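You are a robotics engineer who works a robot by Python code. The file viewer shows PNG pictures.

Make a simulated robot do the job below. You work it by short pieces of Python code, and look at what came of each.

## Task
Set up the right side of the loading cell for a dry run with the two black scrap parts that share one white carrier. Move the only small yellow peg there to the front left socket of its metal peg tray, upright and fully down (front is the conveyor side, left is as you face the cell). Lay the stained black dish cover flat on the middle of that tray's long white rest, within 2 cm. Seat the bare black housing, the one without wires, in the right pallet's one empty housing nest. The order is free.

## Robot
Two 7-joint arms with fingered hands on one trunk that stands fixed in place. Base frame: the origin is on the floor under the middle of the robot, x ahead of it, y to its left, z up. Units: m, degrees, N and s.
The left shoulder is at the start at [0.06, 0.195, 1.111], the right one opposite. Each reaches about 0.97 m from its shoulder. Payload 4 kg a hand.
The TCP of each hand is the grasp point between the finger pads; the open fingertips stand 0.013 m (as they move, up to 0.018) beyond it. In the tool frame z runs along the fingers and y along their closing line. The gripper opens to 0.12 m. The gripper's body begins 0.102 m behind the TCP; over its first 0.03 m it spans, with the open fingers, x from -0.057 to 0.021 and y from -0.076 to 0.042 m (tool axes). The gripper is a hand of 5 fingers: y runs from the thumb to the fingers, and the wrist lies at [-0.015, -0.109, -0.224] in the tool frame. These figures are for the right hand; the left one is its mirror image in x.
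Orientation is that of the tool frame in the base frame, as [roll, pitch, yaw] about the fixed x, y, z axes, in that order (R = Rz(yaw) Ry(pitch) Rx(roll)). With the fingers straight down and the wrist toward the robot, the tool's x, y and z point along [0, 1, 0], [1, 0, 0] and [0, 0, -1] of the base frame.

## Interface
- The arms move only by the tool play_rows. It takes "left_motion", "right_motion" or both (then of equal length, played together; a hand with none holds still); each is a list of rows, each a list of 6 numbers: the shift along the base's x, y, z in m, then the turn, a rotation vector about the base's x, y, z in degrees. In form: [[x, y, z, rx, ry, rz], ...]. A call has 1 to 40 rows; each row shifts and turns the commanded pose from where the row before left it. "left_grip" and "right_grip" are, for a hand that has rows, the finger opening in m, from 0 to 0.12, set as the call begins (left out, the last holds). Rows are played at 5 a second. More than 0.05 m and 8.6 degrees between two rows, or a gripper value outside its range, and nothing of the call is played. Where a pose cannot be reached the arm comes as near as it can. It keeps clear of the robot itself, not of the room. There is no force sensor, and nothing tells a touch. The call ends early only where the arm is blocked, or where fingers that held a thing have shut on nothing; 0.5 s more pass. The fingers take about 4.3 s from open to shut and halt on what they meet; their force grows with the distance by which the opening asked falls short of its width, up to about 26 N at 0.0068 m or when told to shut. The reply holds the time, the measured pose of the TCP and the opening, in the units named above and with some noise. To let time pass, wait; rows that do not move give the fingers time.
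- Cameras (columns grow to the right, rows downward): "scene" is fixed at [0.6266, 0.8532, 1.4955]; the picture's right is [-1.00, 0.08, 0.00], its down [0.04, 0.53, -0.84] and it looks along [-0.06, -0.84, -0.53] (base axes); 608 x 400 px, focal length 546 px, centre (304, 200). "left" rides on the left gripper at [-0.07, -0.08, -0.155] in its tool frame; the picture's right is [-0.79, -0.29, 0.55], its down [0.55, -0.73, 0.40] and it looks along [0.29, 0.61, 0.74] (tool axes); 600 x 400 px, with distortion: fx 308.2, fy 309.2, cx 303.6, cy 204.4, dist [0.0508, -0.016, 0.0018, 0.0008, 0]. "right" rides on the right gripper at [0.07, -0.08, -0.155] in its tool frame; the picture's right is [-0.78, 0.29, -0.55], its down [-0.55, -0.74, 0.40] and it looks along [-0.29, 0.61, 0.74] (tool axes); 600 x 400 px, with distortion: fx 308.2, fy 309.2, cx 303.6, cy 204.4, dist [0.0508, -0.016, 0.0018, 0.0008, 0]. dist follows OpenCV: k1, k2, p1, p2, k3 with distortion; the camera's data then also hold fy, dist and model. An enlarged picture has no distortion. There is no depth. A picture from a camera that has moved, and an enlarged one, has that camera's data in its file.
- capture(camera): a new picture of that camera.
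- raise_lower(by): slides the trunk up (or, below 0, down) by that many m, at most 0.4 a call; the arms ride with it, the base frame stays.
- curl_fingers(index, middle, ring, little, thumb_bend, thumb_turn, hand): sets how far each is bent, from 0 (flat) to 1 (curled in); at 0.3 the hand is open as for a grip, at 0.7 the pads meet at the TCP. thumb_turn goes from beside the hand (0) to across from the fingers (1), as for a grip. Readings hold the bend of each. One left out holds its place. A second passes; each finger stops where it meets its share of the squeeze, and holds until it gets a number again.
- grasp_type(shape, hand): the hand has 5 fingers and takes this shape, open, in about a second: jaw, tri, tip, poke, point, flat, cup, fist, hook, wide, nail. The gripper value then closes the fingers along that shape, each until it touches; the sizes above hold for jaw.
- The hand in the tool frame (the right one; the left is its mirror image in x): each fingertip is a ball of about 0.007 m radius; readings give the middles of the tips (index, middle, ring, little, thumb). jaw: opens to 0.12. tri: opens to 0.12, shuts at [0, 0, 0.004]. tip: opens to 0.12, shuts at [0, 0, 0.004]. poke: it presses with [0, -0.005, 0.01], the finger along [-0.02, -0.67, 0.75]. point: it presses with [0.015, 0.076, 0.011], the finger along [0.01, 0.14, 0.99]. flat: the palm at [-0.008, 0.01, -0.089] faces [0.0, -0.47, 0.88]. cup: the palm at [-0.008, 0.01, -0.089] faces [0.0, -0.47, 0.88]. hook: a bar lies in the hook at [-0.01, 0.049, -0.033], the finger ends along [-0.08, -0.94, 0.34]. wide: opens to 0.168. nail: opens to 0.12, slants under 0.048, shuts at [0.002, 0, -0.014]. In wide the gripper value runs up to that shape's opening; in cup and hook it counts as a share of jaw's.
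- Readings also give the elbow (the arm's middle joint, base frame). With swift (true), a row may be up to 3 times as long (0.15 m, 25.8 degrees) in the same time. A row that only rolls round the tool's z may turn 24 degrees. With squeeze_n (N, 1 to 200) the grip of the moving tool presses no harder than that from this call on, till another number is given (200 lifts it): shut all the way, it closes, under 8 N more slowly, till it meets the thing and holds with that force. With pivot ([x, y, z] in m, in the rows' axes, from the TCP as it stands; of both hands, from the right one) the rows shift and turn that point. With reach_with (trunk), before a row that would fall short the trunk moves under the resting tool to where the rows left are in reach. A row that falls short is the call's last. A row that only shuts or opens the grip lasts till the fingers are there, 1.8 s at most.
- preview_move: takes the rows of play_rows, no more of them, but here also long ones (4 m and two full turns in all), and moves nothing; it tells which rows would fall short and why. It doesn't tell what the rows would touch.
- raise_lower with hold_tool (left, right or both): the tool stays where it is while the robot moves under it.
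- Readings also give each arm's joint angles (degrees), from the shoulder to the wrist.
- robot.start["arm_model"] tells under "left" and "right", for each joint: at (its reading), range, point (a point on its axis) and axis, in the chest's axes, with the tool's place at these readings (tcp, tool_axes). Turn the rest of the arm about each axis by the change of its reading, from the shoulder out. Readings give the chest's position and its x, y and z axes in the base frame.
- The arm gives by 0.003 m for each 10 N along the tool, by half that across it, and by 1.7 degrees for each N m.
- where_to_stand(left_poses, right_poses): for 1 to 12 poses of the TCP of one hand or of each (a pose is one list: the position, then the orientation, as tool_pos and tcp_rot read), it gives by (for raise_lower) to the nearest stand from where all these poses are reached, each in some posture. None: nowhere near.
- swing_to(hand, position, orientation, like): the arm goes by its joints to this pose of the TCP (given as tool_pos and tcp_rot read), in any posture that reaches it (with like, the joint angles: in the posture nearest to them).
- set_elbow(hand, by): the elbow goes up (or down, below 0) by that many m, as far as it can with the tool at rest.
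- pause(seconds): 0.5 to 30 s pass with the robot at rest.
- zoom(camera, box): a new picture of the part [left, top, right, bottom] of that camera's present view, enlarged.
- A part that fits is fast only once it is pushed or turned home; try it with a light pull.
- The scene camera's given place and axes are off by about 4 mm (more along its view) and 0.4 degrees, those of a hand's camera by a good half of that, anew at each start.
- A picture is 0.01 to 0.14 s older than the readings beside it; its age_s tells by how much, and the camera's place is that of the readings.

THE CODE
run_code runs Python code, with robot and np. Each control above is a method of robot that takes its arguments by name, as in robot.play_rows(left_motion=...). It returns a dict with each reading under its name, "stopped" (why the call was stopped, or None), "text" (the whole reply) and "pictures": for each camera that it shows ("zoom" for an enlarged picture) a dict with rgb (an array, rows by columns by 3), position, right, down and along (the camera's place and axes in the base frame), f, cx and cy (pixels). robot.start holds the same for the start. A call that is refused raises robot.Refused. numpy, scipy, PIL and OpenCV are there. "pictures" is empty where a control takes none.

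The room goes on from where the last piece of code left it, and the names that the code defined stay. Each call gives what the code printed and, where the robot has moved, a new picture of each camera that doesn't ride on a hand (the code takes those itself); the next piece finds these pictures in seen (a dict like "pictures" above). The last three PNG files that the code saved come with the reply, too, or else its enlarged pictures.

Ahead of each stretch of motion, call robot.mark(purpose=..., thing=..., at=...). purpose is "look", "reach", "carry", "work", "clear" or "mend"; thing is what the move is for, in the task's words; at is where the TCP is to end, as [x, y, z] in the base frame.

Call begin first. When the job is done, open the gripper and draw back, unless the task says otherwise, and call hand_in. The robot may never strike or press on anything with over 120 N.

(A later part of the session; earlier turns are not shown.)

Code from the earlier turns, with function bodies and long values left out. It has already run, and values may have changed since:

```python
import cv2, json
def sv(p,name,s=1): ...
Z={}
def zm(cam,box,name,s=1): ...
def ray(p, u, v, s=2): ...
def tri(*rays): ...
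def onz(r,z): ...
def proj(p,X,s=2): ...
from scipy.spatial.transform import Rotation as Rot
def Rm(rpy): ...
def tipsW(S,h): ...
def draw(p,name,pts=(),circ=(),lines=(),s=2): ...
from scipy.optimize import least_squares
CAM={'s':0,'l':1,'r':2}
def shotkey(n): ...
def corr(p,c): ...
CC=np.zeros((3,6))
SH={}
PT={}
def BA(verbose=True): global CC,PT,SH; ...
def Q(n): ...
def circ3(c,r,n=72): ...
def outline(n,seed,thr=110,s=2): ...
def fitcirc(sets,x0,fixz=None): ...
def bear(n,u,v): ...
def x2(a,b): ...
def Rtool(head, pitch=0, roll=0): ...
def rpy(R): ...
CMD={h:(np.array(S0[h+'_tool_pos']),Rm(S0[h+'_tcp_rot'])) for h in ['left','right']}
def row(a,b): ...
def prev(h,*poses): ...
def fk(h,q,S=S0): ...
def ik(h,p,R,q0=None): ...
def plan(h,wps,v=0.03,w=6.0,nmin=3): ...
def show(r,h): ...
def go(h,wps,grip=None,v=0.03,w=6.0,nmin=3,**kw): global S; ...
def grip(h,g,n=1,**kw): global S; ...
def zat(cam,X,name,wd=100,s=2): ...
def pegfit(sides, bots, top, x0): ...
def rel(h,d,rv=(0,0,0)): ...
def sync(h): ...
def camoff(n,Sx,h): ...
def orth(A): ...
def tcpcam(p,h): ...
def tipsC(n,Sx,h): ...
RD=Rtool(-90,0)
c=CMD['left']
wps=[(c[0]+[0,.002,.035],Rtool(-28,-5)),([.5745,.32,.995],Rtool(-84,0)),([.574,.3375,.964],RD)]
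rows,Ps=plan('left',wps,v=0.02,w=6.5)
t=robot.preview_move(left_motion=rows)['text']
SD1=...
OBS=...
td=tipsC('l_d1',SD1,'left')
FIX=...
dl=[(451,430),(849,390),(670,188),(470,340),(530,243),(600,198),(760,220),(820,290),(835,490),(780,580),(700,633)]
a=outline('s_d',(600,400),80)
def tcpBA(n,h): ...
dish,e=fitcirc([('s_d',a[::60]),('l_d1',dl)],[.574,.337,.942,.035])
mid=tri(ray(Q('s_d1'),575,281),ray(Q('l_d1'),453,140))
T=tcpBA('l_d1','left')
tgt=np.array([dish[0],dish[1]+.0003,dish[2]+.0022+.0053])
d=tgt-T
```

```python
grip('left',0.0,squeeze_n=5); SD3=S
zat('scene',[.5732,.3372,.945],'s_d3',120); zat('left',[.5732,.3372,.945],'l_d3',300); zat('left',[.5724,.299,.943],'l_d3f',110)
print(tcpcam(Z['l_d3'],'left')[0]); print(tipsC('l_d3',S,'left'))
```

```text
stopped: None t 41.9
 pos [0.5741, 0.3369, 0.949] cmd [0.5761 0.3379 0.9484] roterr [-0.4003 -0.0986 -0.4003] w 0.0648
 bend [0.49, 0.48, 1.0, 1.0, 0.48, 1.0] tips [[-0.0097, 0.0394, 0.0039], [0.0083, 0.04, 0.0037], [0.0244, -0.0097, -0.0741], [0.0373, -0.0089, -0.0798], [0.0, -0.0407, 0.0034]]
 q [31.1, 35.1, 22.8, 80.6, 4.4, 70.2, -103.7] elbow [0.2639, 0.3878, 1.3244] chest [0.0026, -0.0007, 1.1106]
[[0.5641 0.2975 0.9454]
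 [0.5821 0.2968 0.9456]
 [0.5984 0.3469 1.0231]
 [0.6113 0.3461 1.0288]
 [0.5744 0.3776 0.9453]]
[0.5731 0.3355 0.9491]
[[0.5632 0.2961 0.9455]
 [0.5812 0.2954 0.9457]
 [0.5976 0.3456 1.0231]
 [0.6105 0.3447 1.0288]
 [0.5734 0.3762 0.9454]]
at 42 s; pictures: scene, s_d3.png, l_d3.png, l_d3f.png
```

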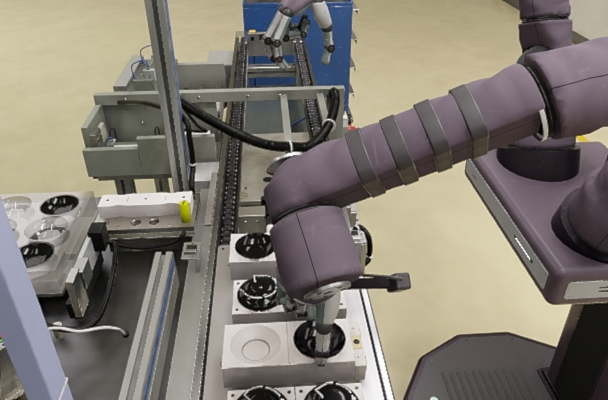

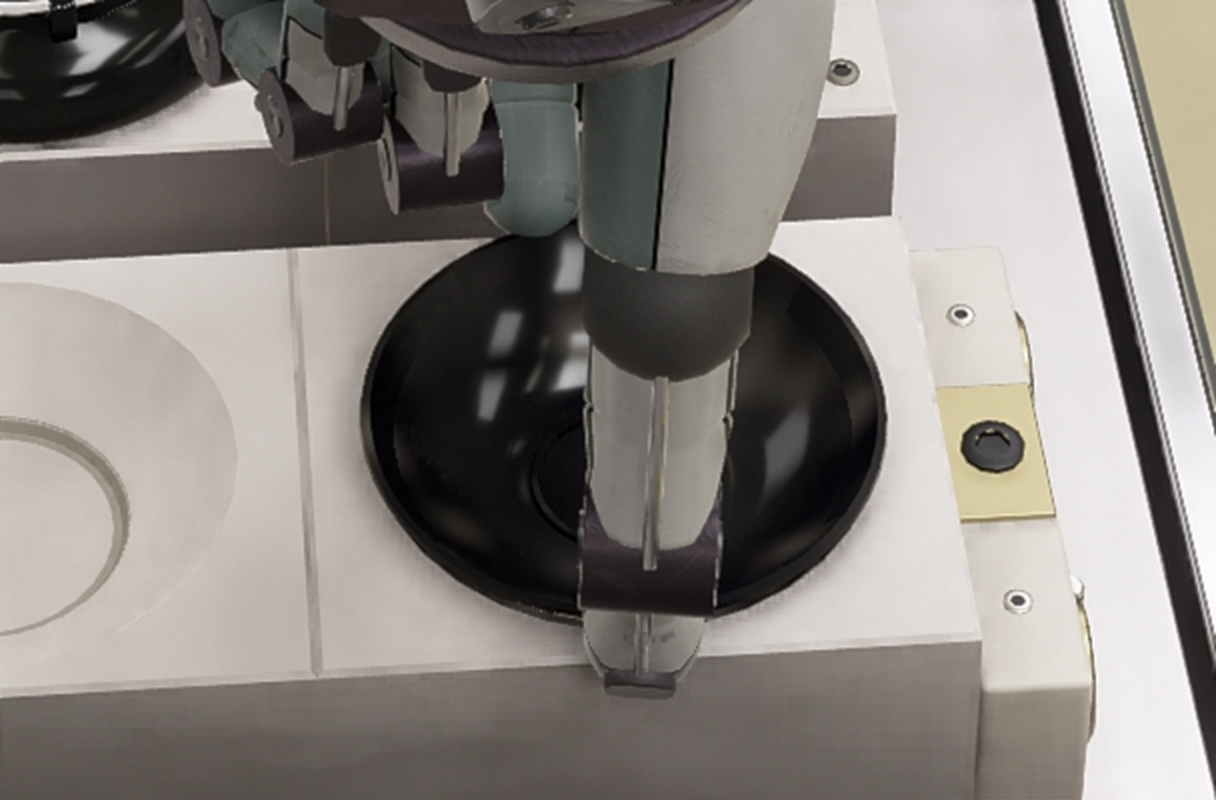

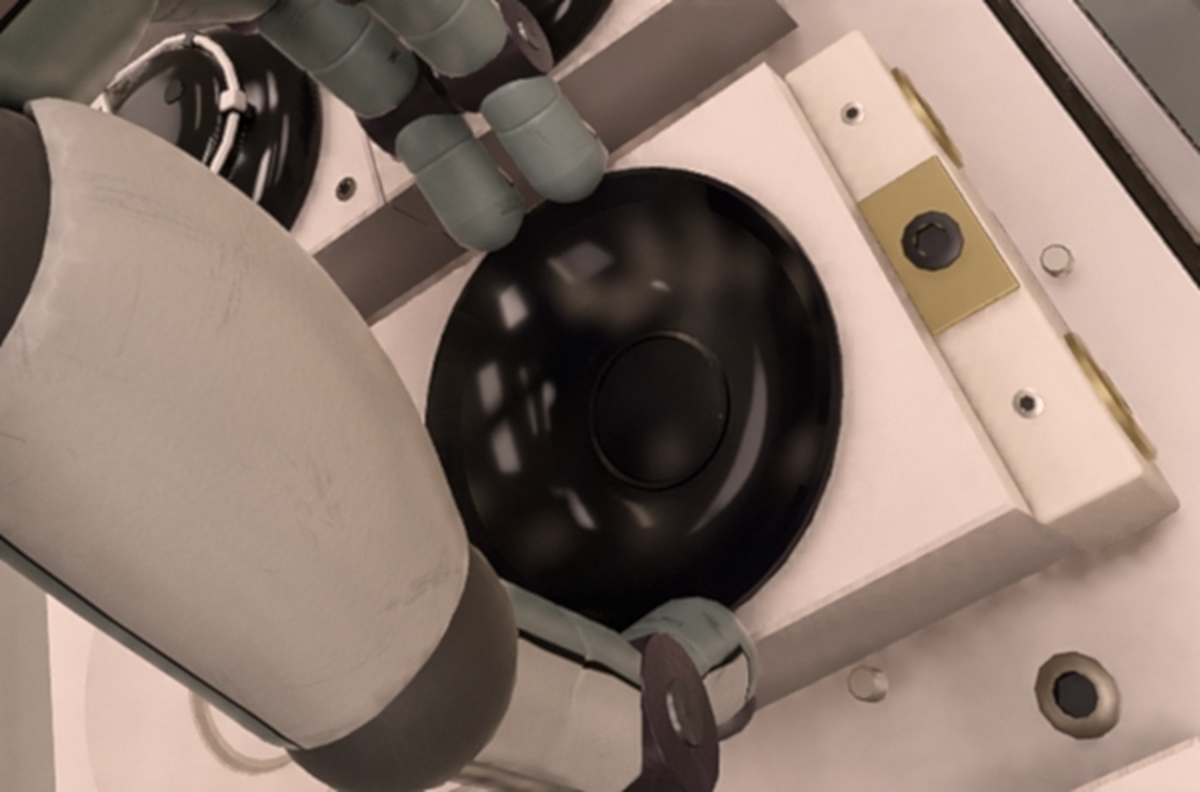

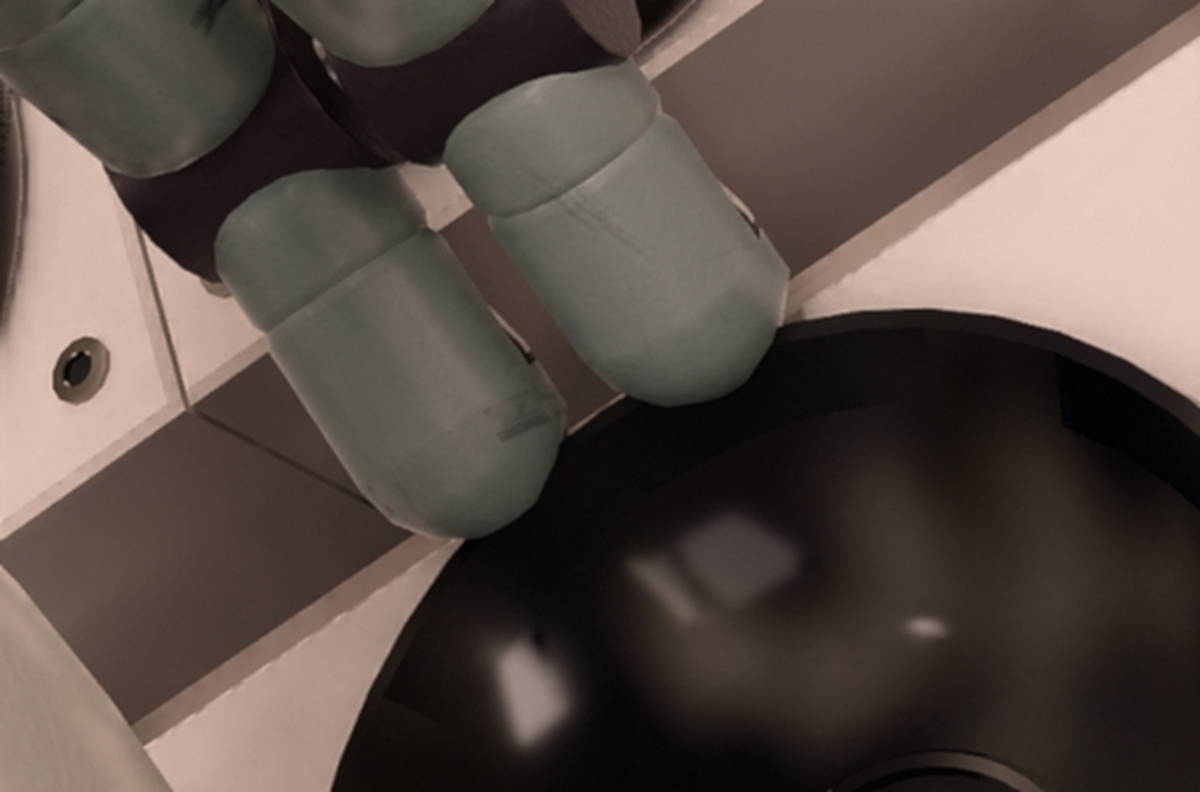

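```python
robot.mark(purpose='carry',thing='stained black dish cover',at=[.867,-.027,.972])
go('left',[rel('left',[0,0,.02])],v=0.0035); SD4=S
zat('scene',[.5732,.3372,.96],'s_d4',120); zat('left',[.5732,.3372,.965],'l_d4',300)
print(tcpcam(Z['l_d4'],'left')[0]); print(tipsC('l_d4',S,'left'))
```

```text
stopped: stopped in row 7 (left hand): the held thing left the tool; the commanded pose is now the measured one t 43.6
 pos [0.5734, 0.34, 0.9657] cmd [0.5761 0.3379 0.9684] roterr [-0.3003 -0.1995 -0.2005] w 0.0442
 bend [0.56, 0.56, 0.99, 0.99, 0.55, 1.0] tips [[-0.0093, 0.0272, 0.005], [0.0088, 0.0275, 0.0039], [0.024, -0.01, -0.0738], [0.0379, -0.0104, -0.0788], [0.0005, -0.0291, 0.0039]]
 q [30.9, 33.8, 23.0, 80.1, 4.5, 71.7, -102.9] elbow [0.2626, 0.3869, 1.3335] chest [0.0028, -0.0004, 1.1106]
[[0.564  0.3128 0.9608]
 [0.5821 0.3124 0.962 ]
 [0.5972 0.3503 1.0395]
 [0.6111 0.3507 1.0446]
 [0.574  0.3691 0.9616]]
time_s: 43.6
left_tool_pos: [0.5734, 0.34, 0.9657]
left_tcp_rot: [179.7, -0.2, -0.2]
left_gripper_width: 0.0442
left_shape: tri
left_bend: [0.56, 0.56, 0.99, 0.99, 0.55, 1.0]
left_fingertips: [[-0.0093, 0.0272, 0.005], [0.0088, 0.0275, 0.0039], [0.024, -0.01, -0.0738], [0.0379, -0.0104, -0.0788], [0.0005, -0.0291, 0.0039]]
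left_joint angles: [30.9, 33.8, 23.0, 80.1, 4.5, 71.7, -102.9]
left_elbow: [0.2626, 0.3869, 1.3335]
right_tool_pos: [0.5576, -0.1628, 1.1615]
right_tcp_rot: [179.9, 0.2, 101.8]
right_gripper_width: 0.0673
right_shape: tri
right_bend: [0.47, 0.47, 0.95, 0.96, 0.48, 1.0]
right_fingertips: [[0.0101, 0.0413, 0.0046], [-0.0079, 0.0423, 0.0051], [-0.0244, -0.0108, -0.0659], [-0.037, -0.0103, -0.074], [-0.0007, -0.042, 0.0044]]
right_joint angles: [-17.4, 1.6, 3.1, 115.1, -36.5, 36.8, 26.5]
right_elbow: [0.1069, -0.2999, 1.444]
left joints allow a turn about the tool's z of: [110.0, -290.0]
trunk travel left (down, up): [-0.533, 0.057]
chest position: [0.0028, -0.0004, 1.1106]
chest axes: [[1.0, 0.0, -0.0018], [0.0, 1.0, -0.0005], [0.0018, 0.0005, 1.0]]
stopped in row 7 (left hand): the held thing left the tool; the commanded pose is now the measured one
[0.5732 0.3371 0.9656]
[[0.5638 0.3099 0.9608]
 [0.5819 0.3096 0.9618]
 [0.5974 0.3474 1.0393]
 [0.6113 0.3477 1.0443]
 [0.5739 0.3662 0.9616]]
at 45 s; pictures: scene, s_d4.png, l_d4.png
```

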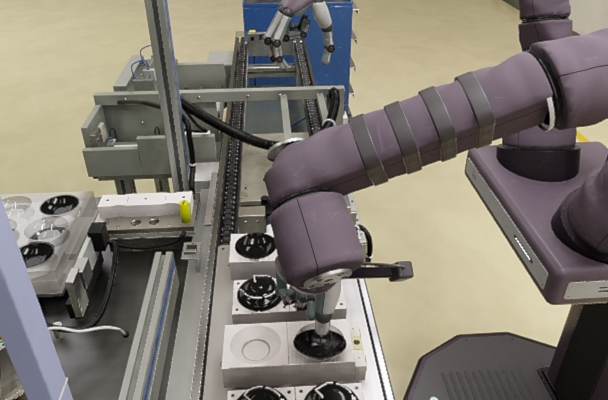

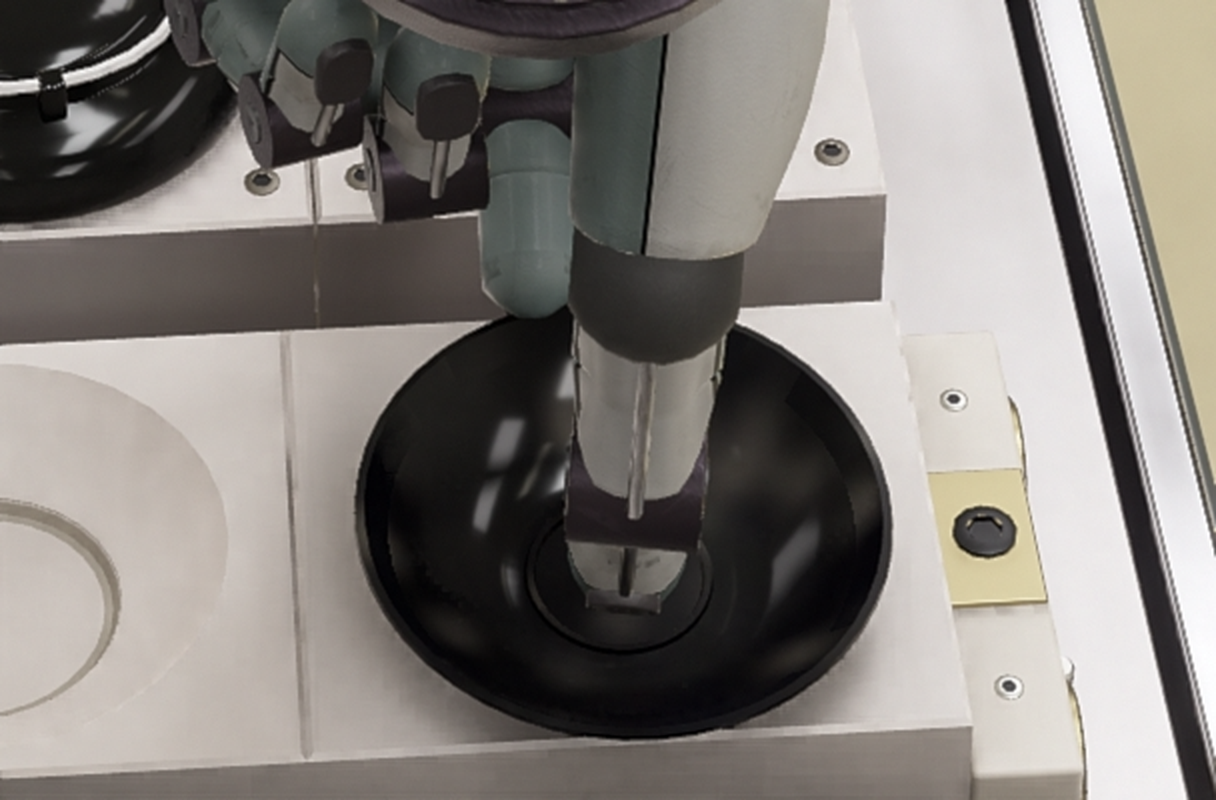

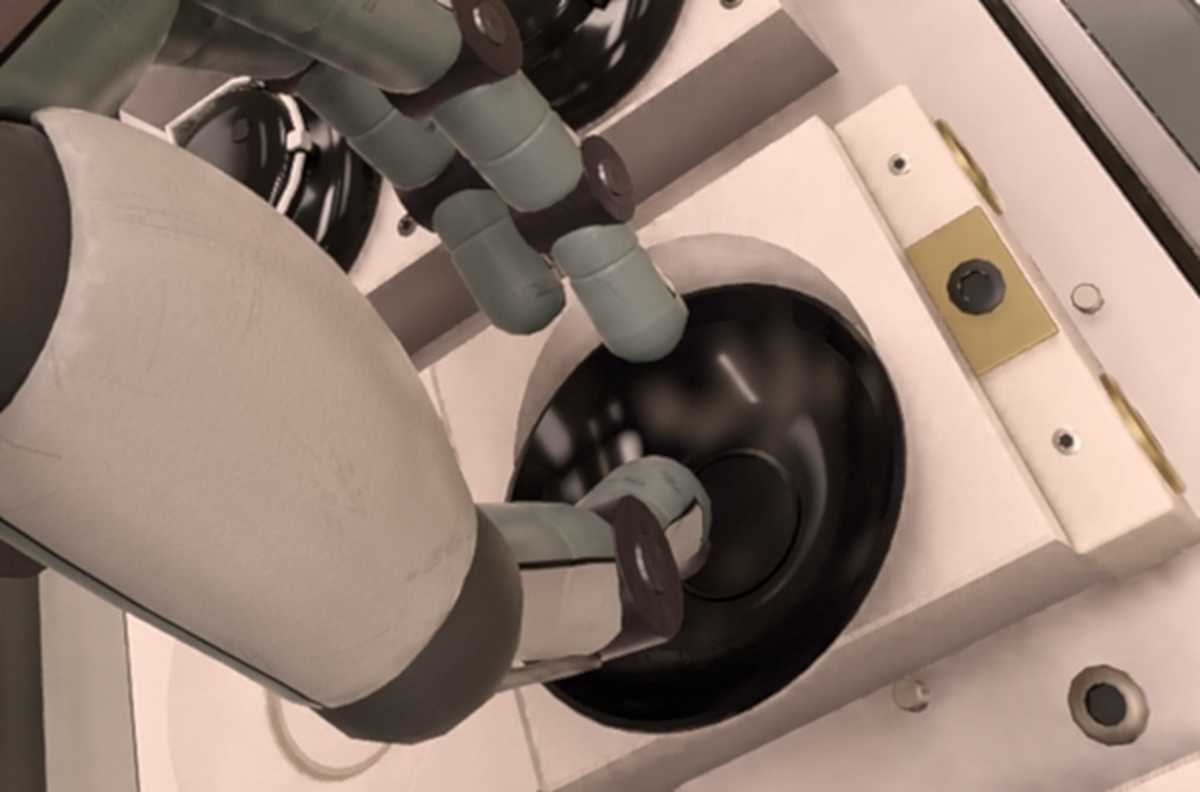

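```python
zat('scene',[.5732,.342,.945],'s_d5',102); zat('left',[.5732,.342,.945],'l_d5',240)
print(tcpcam(Z['l_d5'],'left')[0])
for n in ['s_d5','l_d5']:
    im=(np.clip(Z[n]['rgb']/255.,0,1)**0.6*255).astype(np.uint8); q=Q(n); q['rgb']=im
    draw(q,n+'.png')
```

```text
[0.5732 0.337  0.9656]
at 46 s; pictures: s_d5.png, l_d5.png
```

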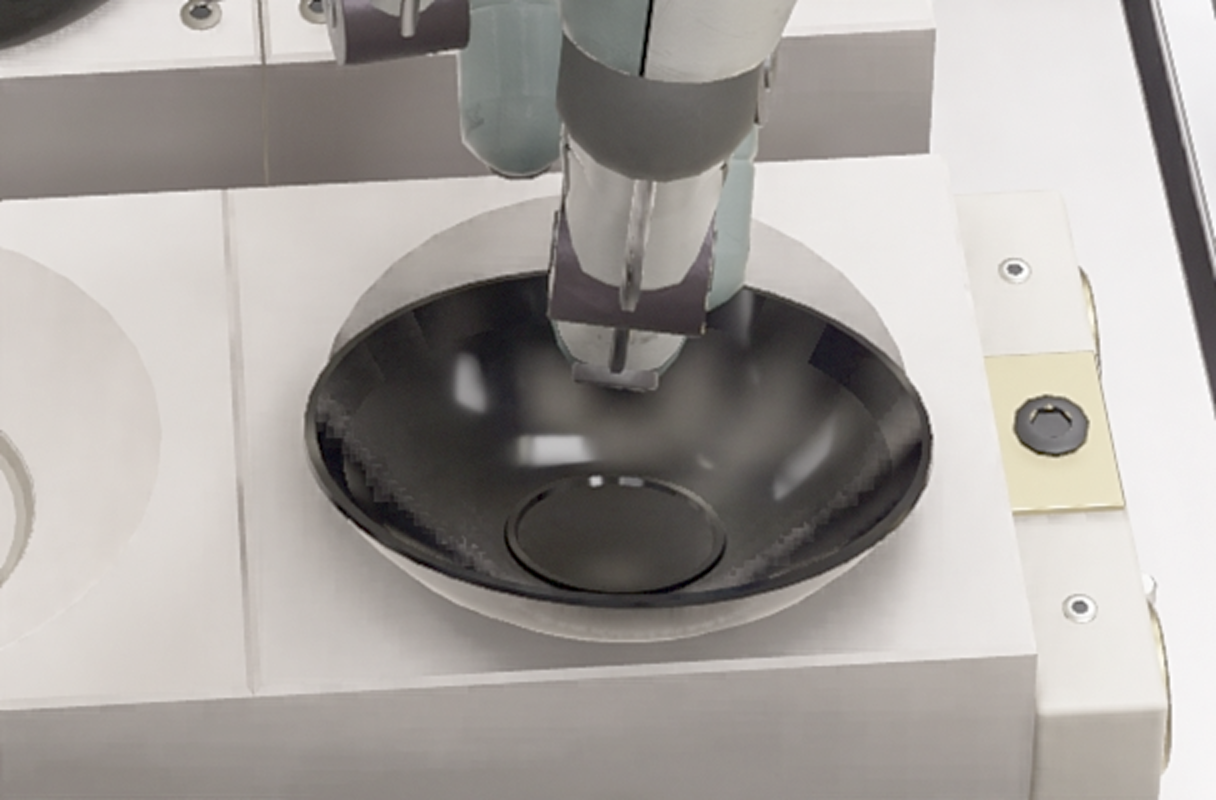

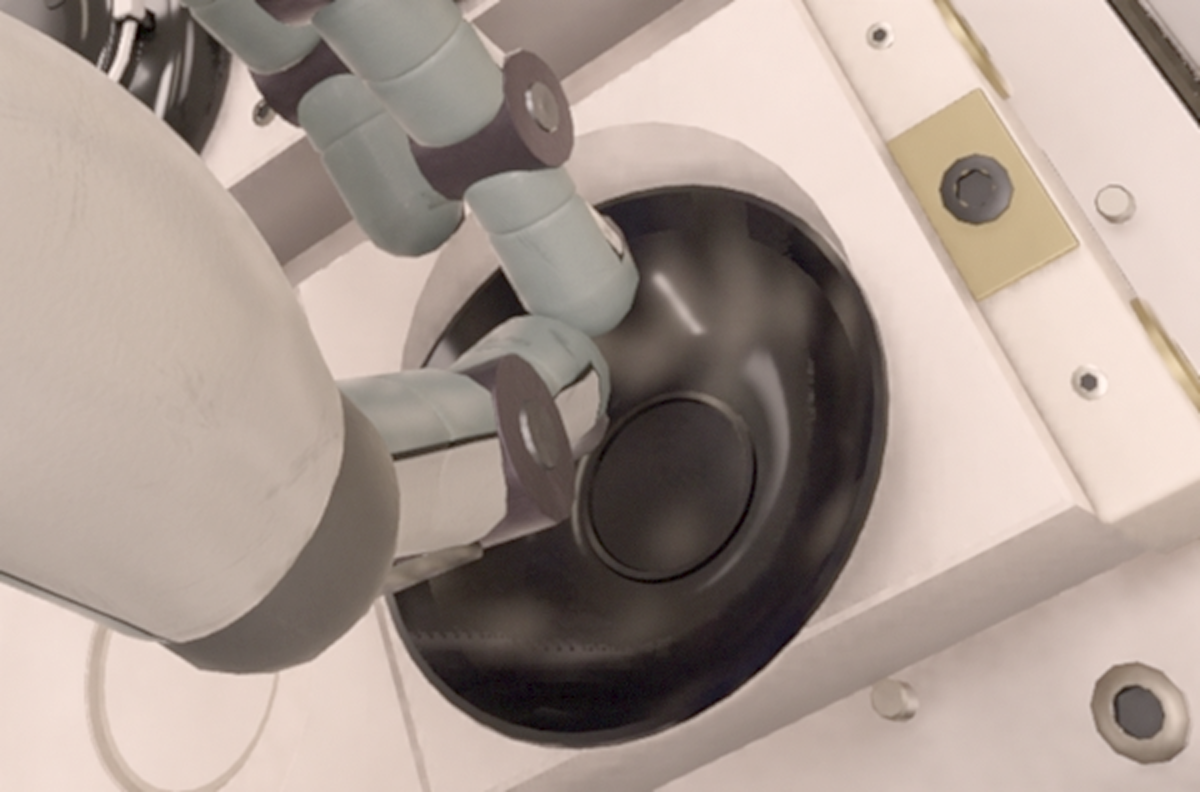

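```python
import time
time.sleep(1)
zat('scene',[.5732,.342,.945],'s_d6',102); zat('left',[.5732,.342,.945],'l_d6',240)
print(np.abs(Z['s_d6']['rgb'].astype(float)-Z['s_d5']['rgb']).mean())
OBS+=[('l_d5','sc1',879,35),('l_d5','sc2',1089,382),('l_d5','brass',973,187),('l_d5','car_FL',1078,506)]
BA(False)
def fit3(sets,x0,r=None):
    R=[ray(Q(n),u,v) for n,pts in sets for u,v in pts]
    O=np.array([r_[0] for r_ in R]);D=np.array([r_[1] for r_ in R])
    def res(x):
        n=np.array([x[3],x[4],1.]); X=O+D*(((x[:3]-O)@n)/(D@n))[:,None]; return (np.linalg.norm(X-x[:3],axis=1)-(x[5] if r is None else r))*1000
    s=least_squares(res,x0,loss='soft_l1',f_scale=.3,x_scale=[.001]*3+[.03,.03,.001]); n=np.array([s.x[3],s.x[4],1.]); return s.x[:3],n/np.linalg.norm(n),s.x[5],np.round(s.fun,2)
def circN(c,n,r,k=72):
    a=np.cross(n,[0,1,0]);a/=np.linalg.norm(a);b=np.cross(n,a);t=np.linspace(0,2*np.pi,k+1)
    return c+r*(np.outer(np.cos(t),a)+np.outer(np.sin(t),b))
dc,dn,dr,e=fit3([('s_d5',[(304,432),(933,438),(620,607),(500,275),(400,306),(330,362),(800,301),(900,372),(360,528),(470,585),(780,588),(880,530)]),('l_d5',[(888,400),(700,185),(580,746),(800,225),(865,310),(860,530),(780,655),(680,724),(450,697),(392,610),(460,312)])],[.572,.345,.944,0,-.3,.0357])
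print(dc,dn,dr,e,np.degrees(np.arccos(dn[2])))
print(fit3([('s_d5',[(507,536),(727,538),(615,477),(540,494),(690,492),(540,574)]),('l_d5',[(580,500),(757,470),(685,393),(655,583),(615,418),(725,553)])],[.572,.35,.93,0,-.3,.012]))
for n in ['s_d6','l_d6']: draw(corr(Z[n],CC[CAM[n[0]]]+(SH[shotkey('l_d5')] if n[0]=='l' else 0)),n+'.png',lines=[circN(dc,dn,dr)])
zat('scene',[.66,.337,.935],'s_rec',102)
```

```text
0.8005372807017543
rms 0.5966261594964047 max 1.8965414585485028
[[ 0.001  -0.0018 -0.0037 -0.0049 -0.011  -0.0035]
 [-0.0004 -0.0028  0.0017 -0.0071  0.0041 -0.0013]
 [ 0.0012 -0.0011  0.0015 -0.001  -0.0009 -0.0029]]
[0.5732 0.3464 0.9459] [-0.0264 -0.2578  0.9658] 0.03530874613939901 [-0.04  0.76 -0.04 -0.28  0.14 -0.13  0.05  0.03 -0.08  0.1   0.56 -0.12  0.25  0.23 -0.14 -0.43 -0.36 -0.17 -0.04 -0.14  0.02  0.56 -0.  ] 15.01939568411539
(array([0.5733, 0.3504, 0.9332]), array([-0.0343, -0.3116,  0.9496]), np.float64(0.012695059741657414), array([-0.29,  0.05, -0.23, -0.76,  0.11,  0.01,  0.93, -0.41,  0.02, -0.06,  1.69,  0.27]))
at 46 s; pictures: s_d6.png, l_d6.png, s_rec.png
```

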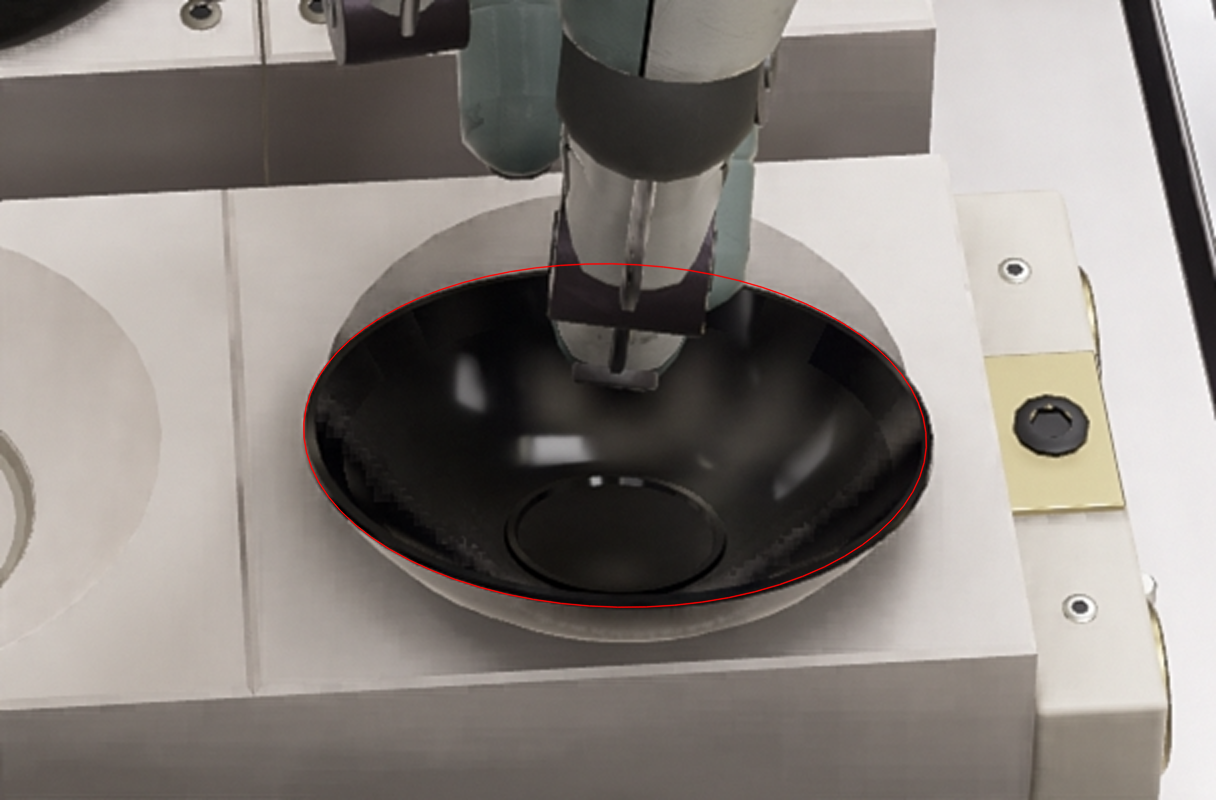

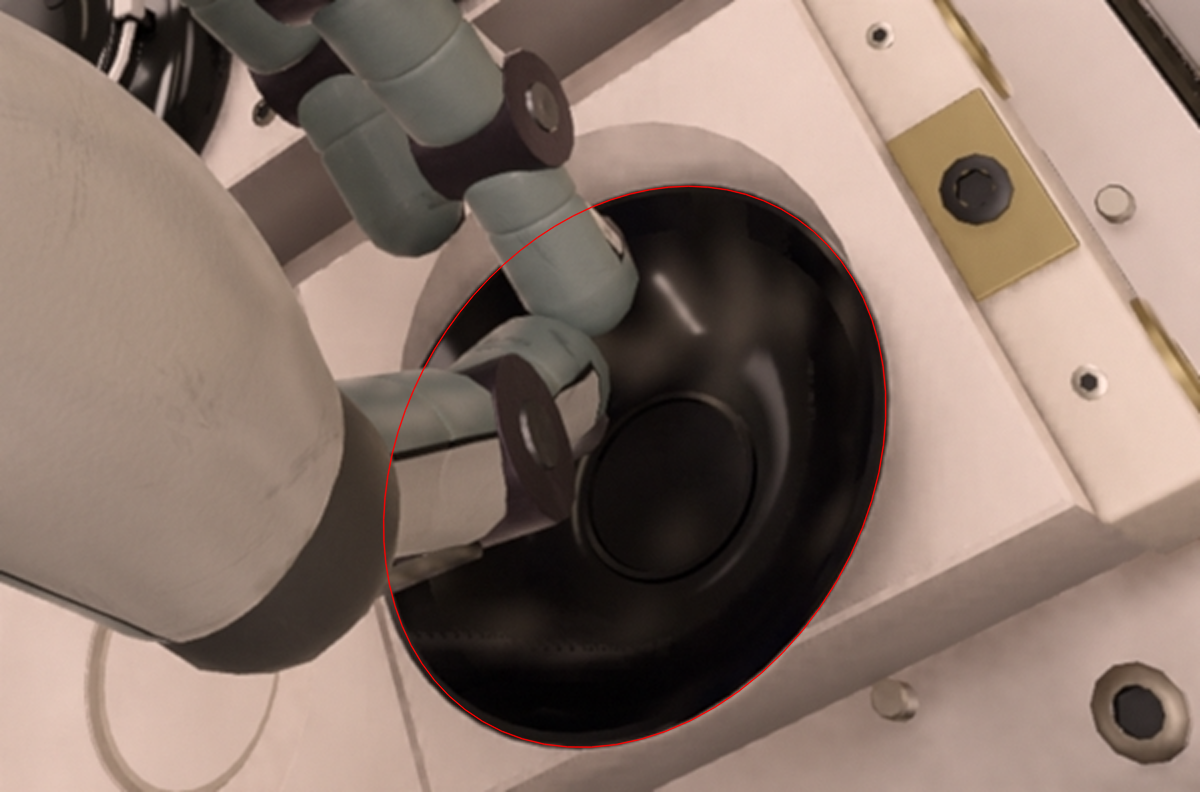

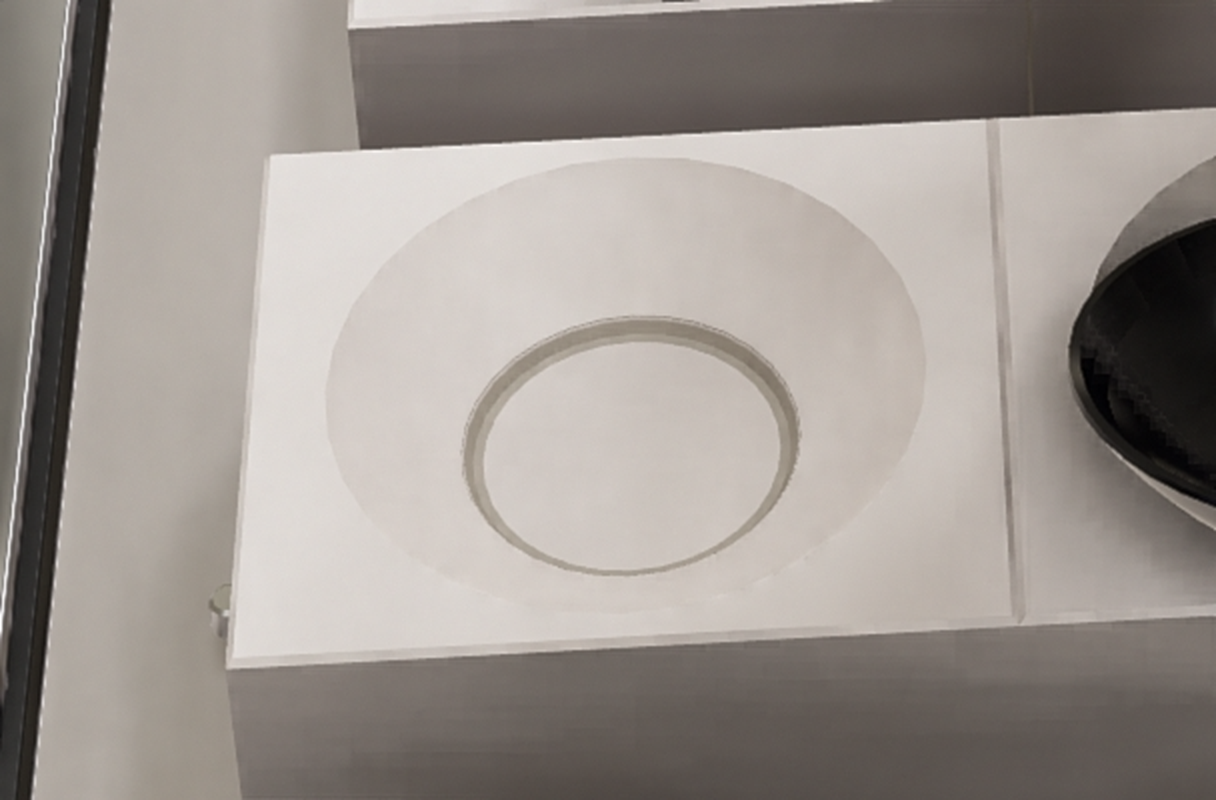

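```python
p_,R_=tcpcam(Z['l_d6'],'left'); CMD['left']=(np.array([.5733,.338,.9656]),R_)
dc,dn,dr,e=fit3([('s_d5',[(304,432),(933,438),(620,607),(500,275),(400,306),(330,362),(800,301),(900,372),(360,528),(470,585),(780,588),(880,530)]),('l_d5',[(888,400),(700,185),(580,746),(800,225),(865,310),(860,530),(780,655),(680,724),(450,697),(392,610),(460,312)])],[.572,.345,.944,0,-.3,.0357],r=.0357)
print(dc,dn,e)
zt=-dn; yt=np.array([np.cos(np.radians(-1)),np.sin(np.radians(-1)),0]); yt-=zt*(yt@zt); yt/=np.linalg.norm(yt); xt=np.cross(yt,zt)
RG=np.stack([xt,yt,zt],1); RG=Rot.from_rotvec(-xt*1.0,degrees=True).as_matrix()@RG
TG=dc+xt*.0045+dn*(.0046+.0003)-yt*.0003
tl=np.array([[-.009,.0415,.0053],[.009,.04,.0053],[0,-.043,.0038]])
W=TG+tl@RG.T; print(TG,rpy(RG)); print(W,'above top',W[:,2]-.9388,'above rim plane',(W-dc)@dn)
c=CMD['left']
wps=[(c[0]+[0,.002,.026],Rtool(-80,0,2)),(TG+[0,0,.038],Rot.from_euler('z',-12,degrees=True).as_matrix()@RG),(TG+[0,0,.010],RG)]
rows,Ps=plan('left',wps,v=0.015,w=6.5); t=robot.preview_move(left_motion=rows)['text']; print(len(rows),t); print(np.array([p for p,_ in Ps]))
```

```text
[0.5732 0.3461 0.9455] [-0.0262 -0.2678  0.9631] [-0.49  0.47  0.08 -0.07  0.12 -0.44  0.16 -0.17 -0.39  0.06  0.62 -0.27 -0.02 -0.12 -0.18 -0.88 -0.75 -0.26 -0.01 -0.11 -0.18  0.31 -0.1 ]
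[0.5729 0.3491 0.9514] [177.7654 -15.5627  89.    ]
[[0.6144 0.3407 0.9455]
 [0.6132 0.3581 0.9502]
 [0.5301 0.3513 0.9462]] above top [0.0067 0.0114 0.0074] above rim plane [0.0003 0.0003 0.0004]
19 every row is in reach
left fingertips at the last pose, as now bent (base frame): [[0.576, 0.342, 0.954], [0.597, 0.359, 0.96], [0.56, 0.355, 1.031], [0.559, 0.366, 1.042], [0.567, 0.351, 0.957]]
[[0.5733 0.338  0.9656]
 [0.5733 0.3383 0.9706]
 [0.5733 0.3388 0.979 ]
 [0.5733 0.3395 0.9884]
 [0.5733 0.3402 0.9916]
 [0.5733 0.3411 0.9916]
 [0.5733 0.3421 0.9916]
 [0.5732 0.3431 0.9915]
 [0.5732 0.3443 0.9914]
 [0.5731 0.3454 0.9913]
 [0.5731 0.3465 0.9911]
 [0.573  0.3474 0.9909]
 [0.5729 0.3482 0.9906]
 [0.5729 0.3487 0.9902]
 [0.5729 0.349  0.9899]
 [0.5729 0.3491 0.9895]
 [0.5729 0.3491 0.9846]
 [0.5729 0.3491 0.9748]
 [0.5729 0.3491 0.9664]
 [0.5729 0.3491 0.9614]]
at 46 s; pictures: scene
```

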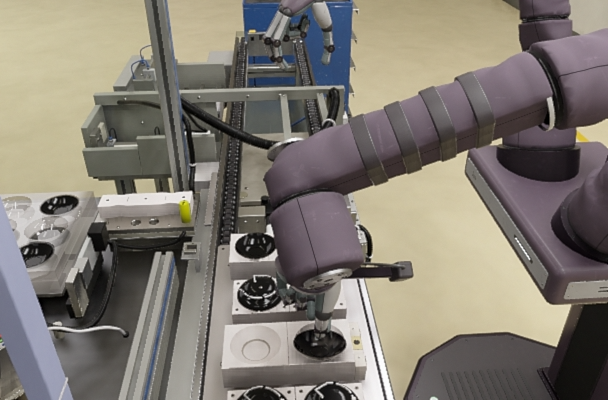

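```python
robot.mark(purpose='mend',thing='stained black dish cover',at=[float(v) for v in TG])
go('left',wps,grip=0.084,v=0.015,w=6.2,squeeze_n=8); SE1=S
zat('scene',[.5732,.345,.95],'s_e1',130); zat('left',[.565,.345,.95],'l_e1',300)
print(tcpcam(Z['l_e1'],'left')[0]); te=tipsC('l_e1',S,'left'); print(te)
for n in ['s_e1','l_e1']: draw(Q(n),n+'.png',circ=[(te[0],.007),(te[1],.007),(te[4],.008)],lines=[circN(dc,dn,.0357)])
```

```text
stopped: None t 50.6
 pos [0.573, 0.3497, 0.9606] cmd [0.5729 0.3491 0.9614] roterr [0.2395 0.1255 0.0364] w 0.0846
 bend [0.42, 0.42, 0.95, 0.96, 0.42, 0.99] tips [[-0.008, 0.048, 0.0047], [0.0095, 0.0498, 0.0056], [0.024, -0.0103, -0.0653], [0.0369, -0.0111, -0.0724], [0.0003, -0.0498, 0.0043]]
 q [-47.0, 33.0, -60.5, 122.1, -2.1, -4.1, -9.4] elbow [0.2257, 0.1718, 1.4235] chest [0.0025, -0.001, 1.1106]
[[0.621  0.342  0.9556]
 [0.6231 0.359  0.9596]
 [0.5604 0.3553 1.0296]
 [0.5595 0.3659 1.0399]
 [0.5234 0.3525 0.9548]]
[0.5742 0.3497 0.9615]
[[0.6222 0.3419 0.9565]
 [0.6244 0.3589 0.9604]
 [0.5616 0.3554 1.0304]
 [0.5607 0.3659 1.0407]
 [0.5247 0.3525 0.9556]]
at 51 s; pictures: scene, s_e1.png, l_e1.png
```

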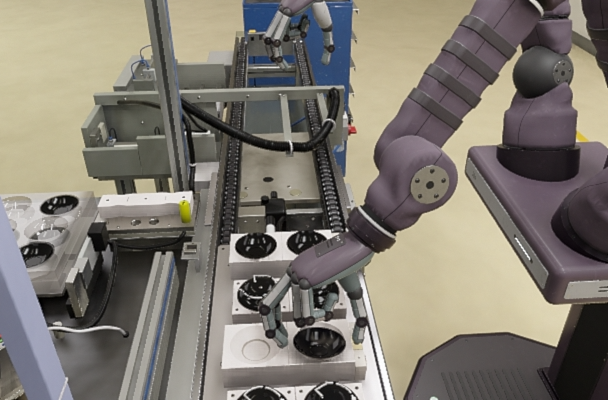

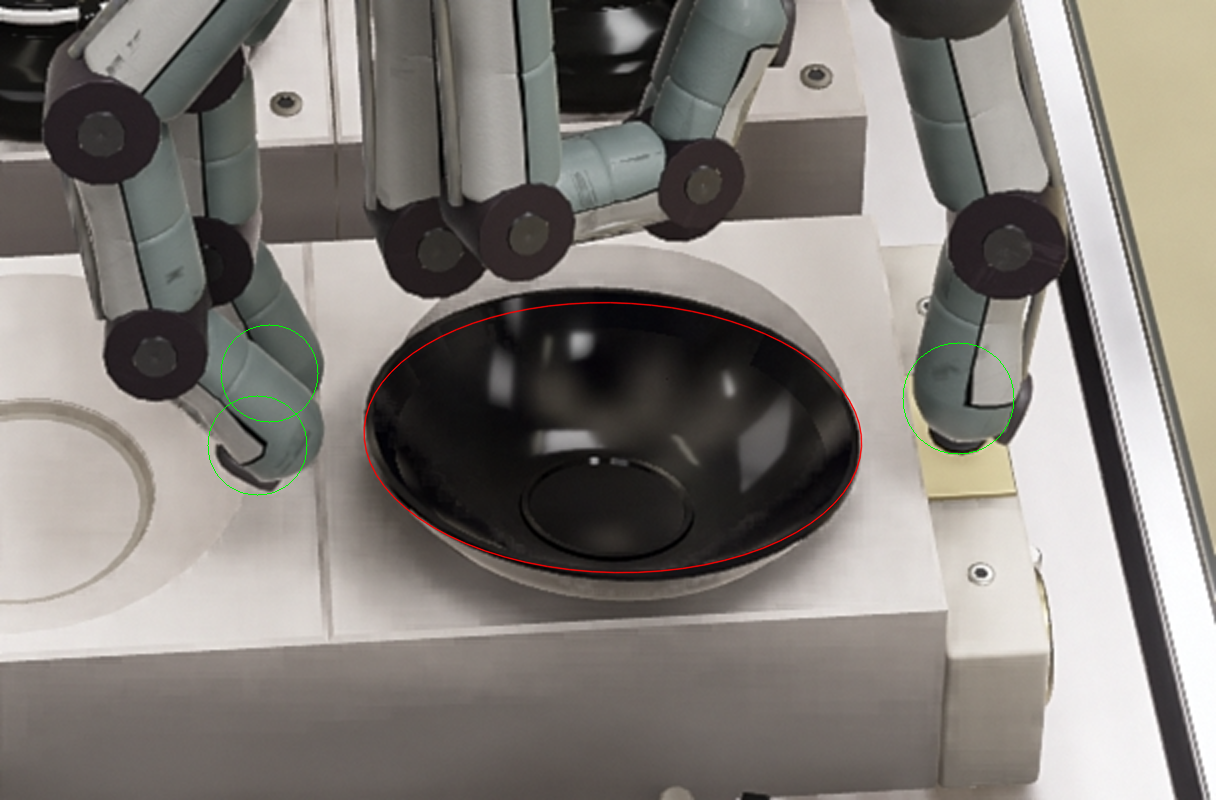

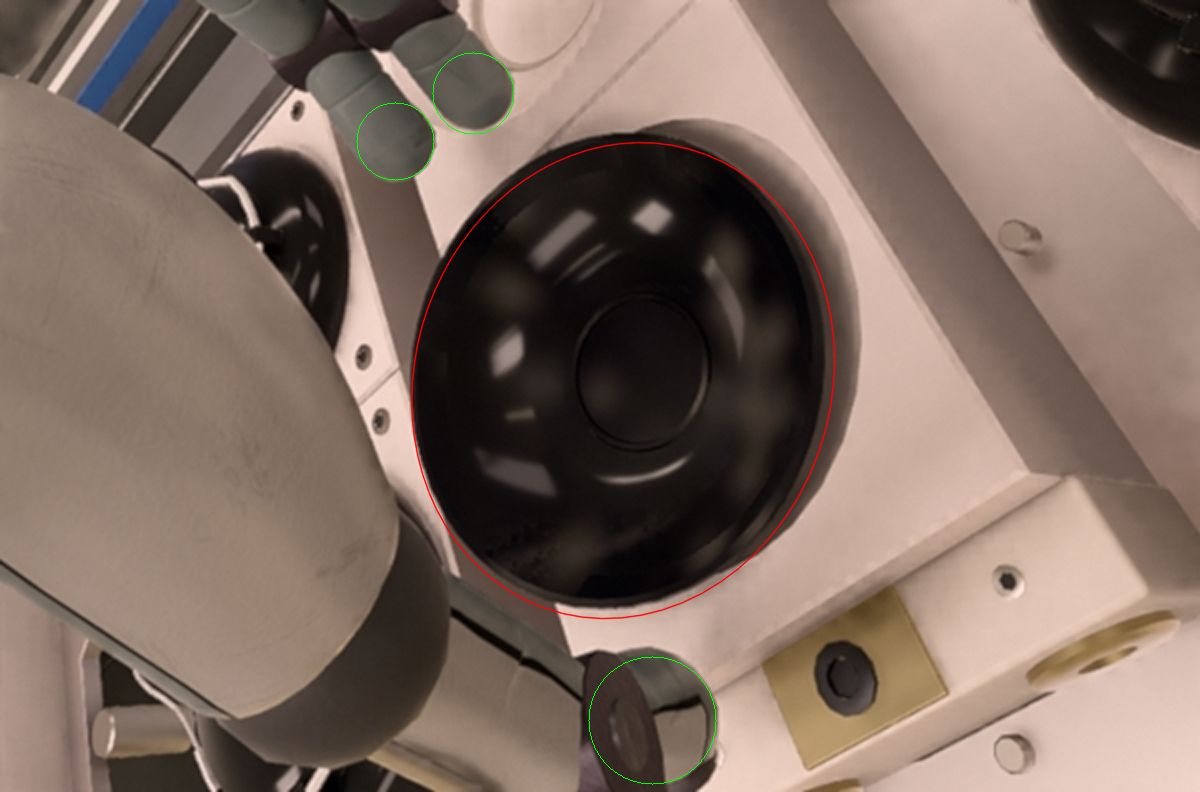

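```python
def pnp(n,obs,sp=.001,sr=.0015):
    def res(x):
        q=corr(Z[n],CC[CAM[n[0]]]+x)
        return np.r_[np.concatenate([(proj(q,PT[k])[0]-[u,v])/1.2 for k,u,v in obs]),x[:3]/sp,x[3:]/sr]
    s=least_squares(res,np.zeros(6),x_scale=.001); SH[shotkey(n)]=s.x; print('pnp',s.x,np.round(s.fun[:-6],1))
from scipy.ndimage import map_coordinates
def edges(n,c,nn,r=.0357,span=.14):
    g=cv2.cvtColor(np.asarray(Z[n]['rgb']).astype(np.uint8),cv2.COLOR_RGB2GRAY).astype(float)
    uv=proj(Q(n),circN(c,nn,r,48)[:-1]); m=uv.mean(0); out=[]
    for p in uv:
        t=np.linspace(1-span,1+span,120); L=m+np.outer(t,p-m); v=map_coordinates(g,[L[:,1]/2-.5,L[:,0]/2-.5],order=1,mode='nearest')
        if v[-12:].min()<75 or v.min()>50: continue
        i=np.where(v<50)[0].max(); hi=v[min(i+14,119)]; j=i+np.argmax(v[i:]>=(hi+25)/2); out.append(L[j])
    return out
pnp('l_e1',[('sc1',1008,581),('brass',848,678),('car_FR',1026,471)])
sets=[(n,edges(n,dc,dn)) for n in ['s_e1','l_e1']]; print([len(s[1]) for s in sets])
dc1,dn1,_,e=fit3(sets,[*dc,0,-.25,.0357],r=.0357); print(dc1,dn1,np.median(np.abs(e)),np.degrees(np.arccos(dn1[2])))
print('tcp',tcpBA('l_e1','left'))
print('mid',tri(ray(Q('s_e1'),275,432),ray(Q('l_e1'),396,141))); print('idx',tri(ray(Q('s_e1'),277,362),ray(Q('l_e1'),474,90))); print('thumb',tri(ray(Q('s_e1'),969,386),ray(Q('l_e1'),652,711)))
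for n in ['s_e1','l_e1']: draw(Q(n),n+'.png',lines=[circN(dc1,dn1,.0357)])
```

```text
pnp [ 0.0005 -0.0012 -0.0039  0.0008  0.0001  0.0021] [-2.1  0.8 -3.8 -0.4  5.5 -0.6]
[45, 40]
[0.5736 0.3457 0.9461] [-0.075  -0.2097  0.9749] 0.48 12.868106293148617
tcp [0.5726 0.3467 0.9638]
mid (array([0.6226, 0.3568, 0.9615]), [0.001, 0.001])
idx (array([0.6216, 0.3398, 0.9572]), [0.0008, 0.0008])
thumb (array([0.5236, 0.3508, 0.9563]), [0.0007, 0.0007])
at 51 s; pictures: s_e1.png, l_e1.png
```

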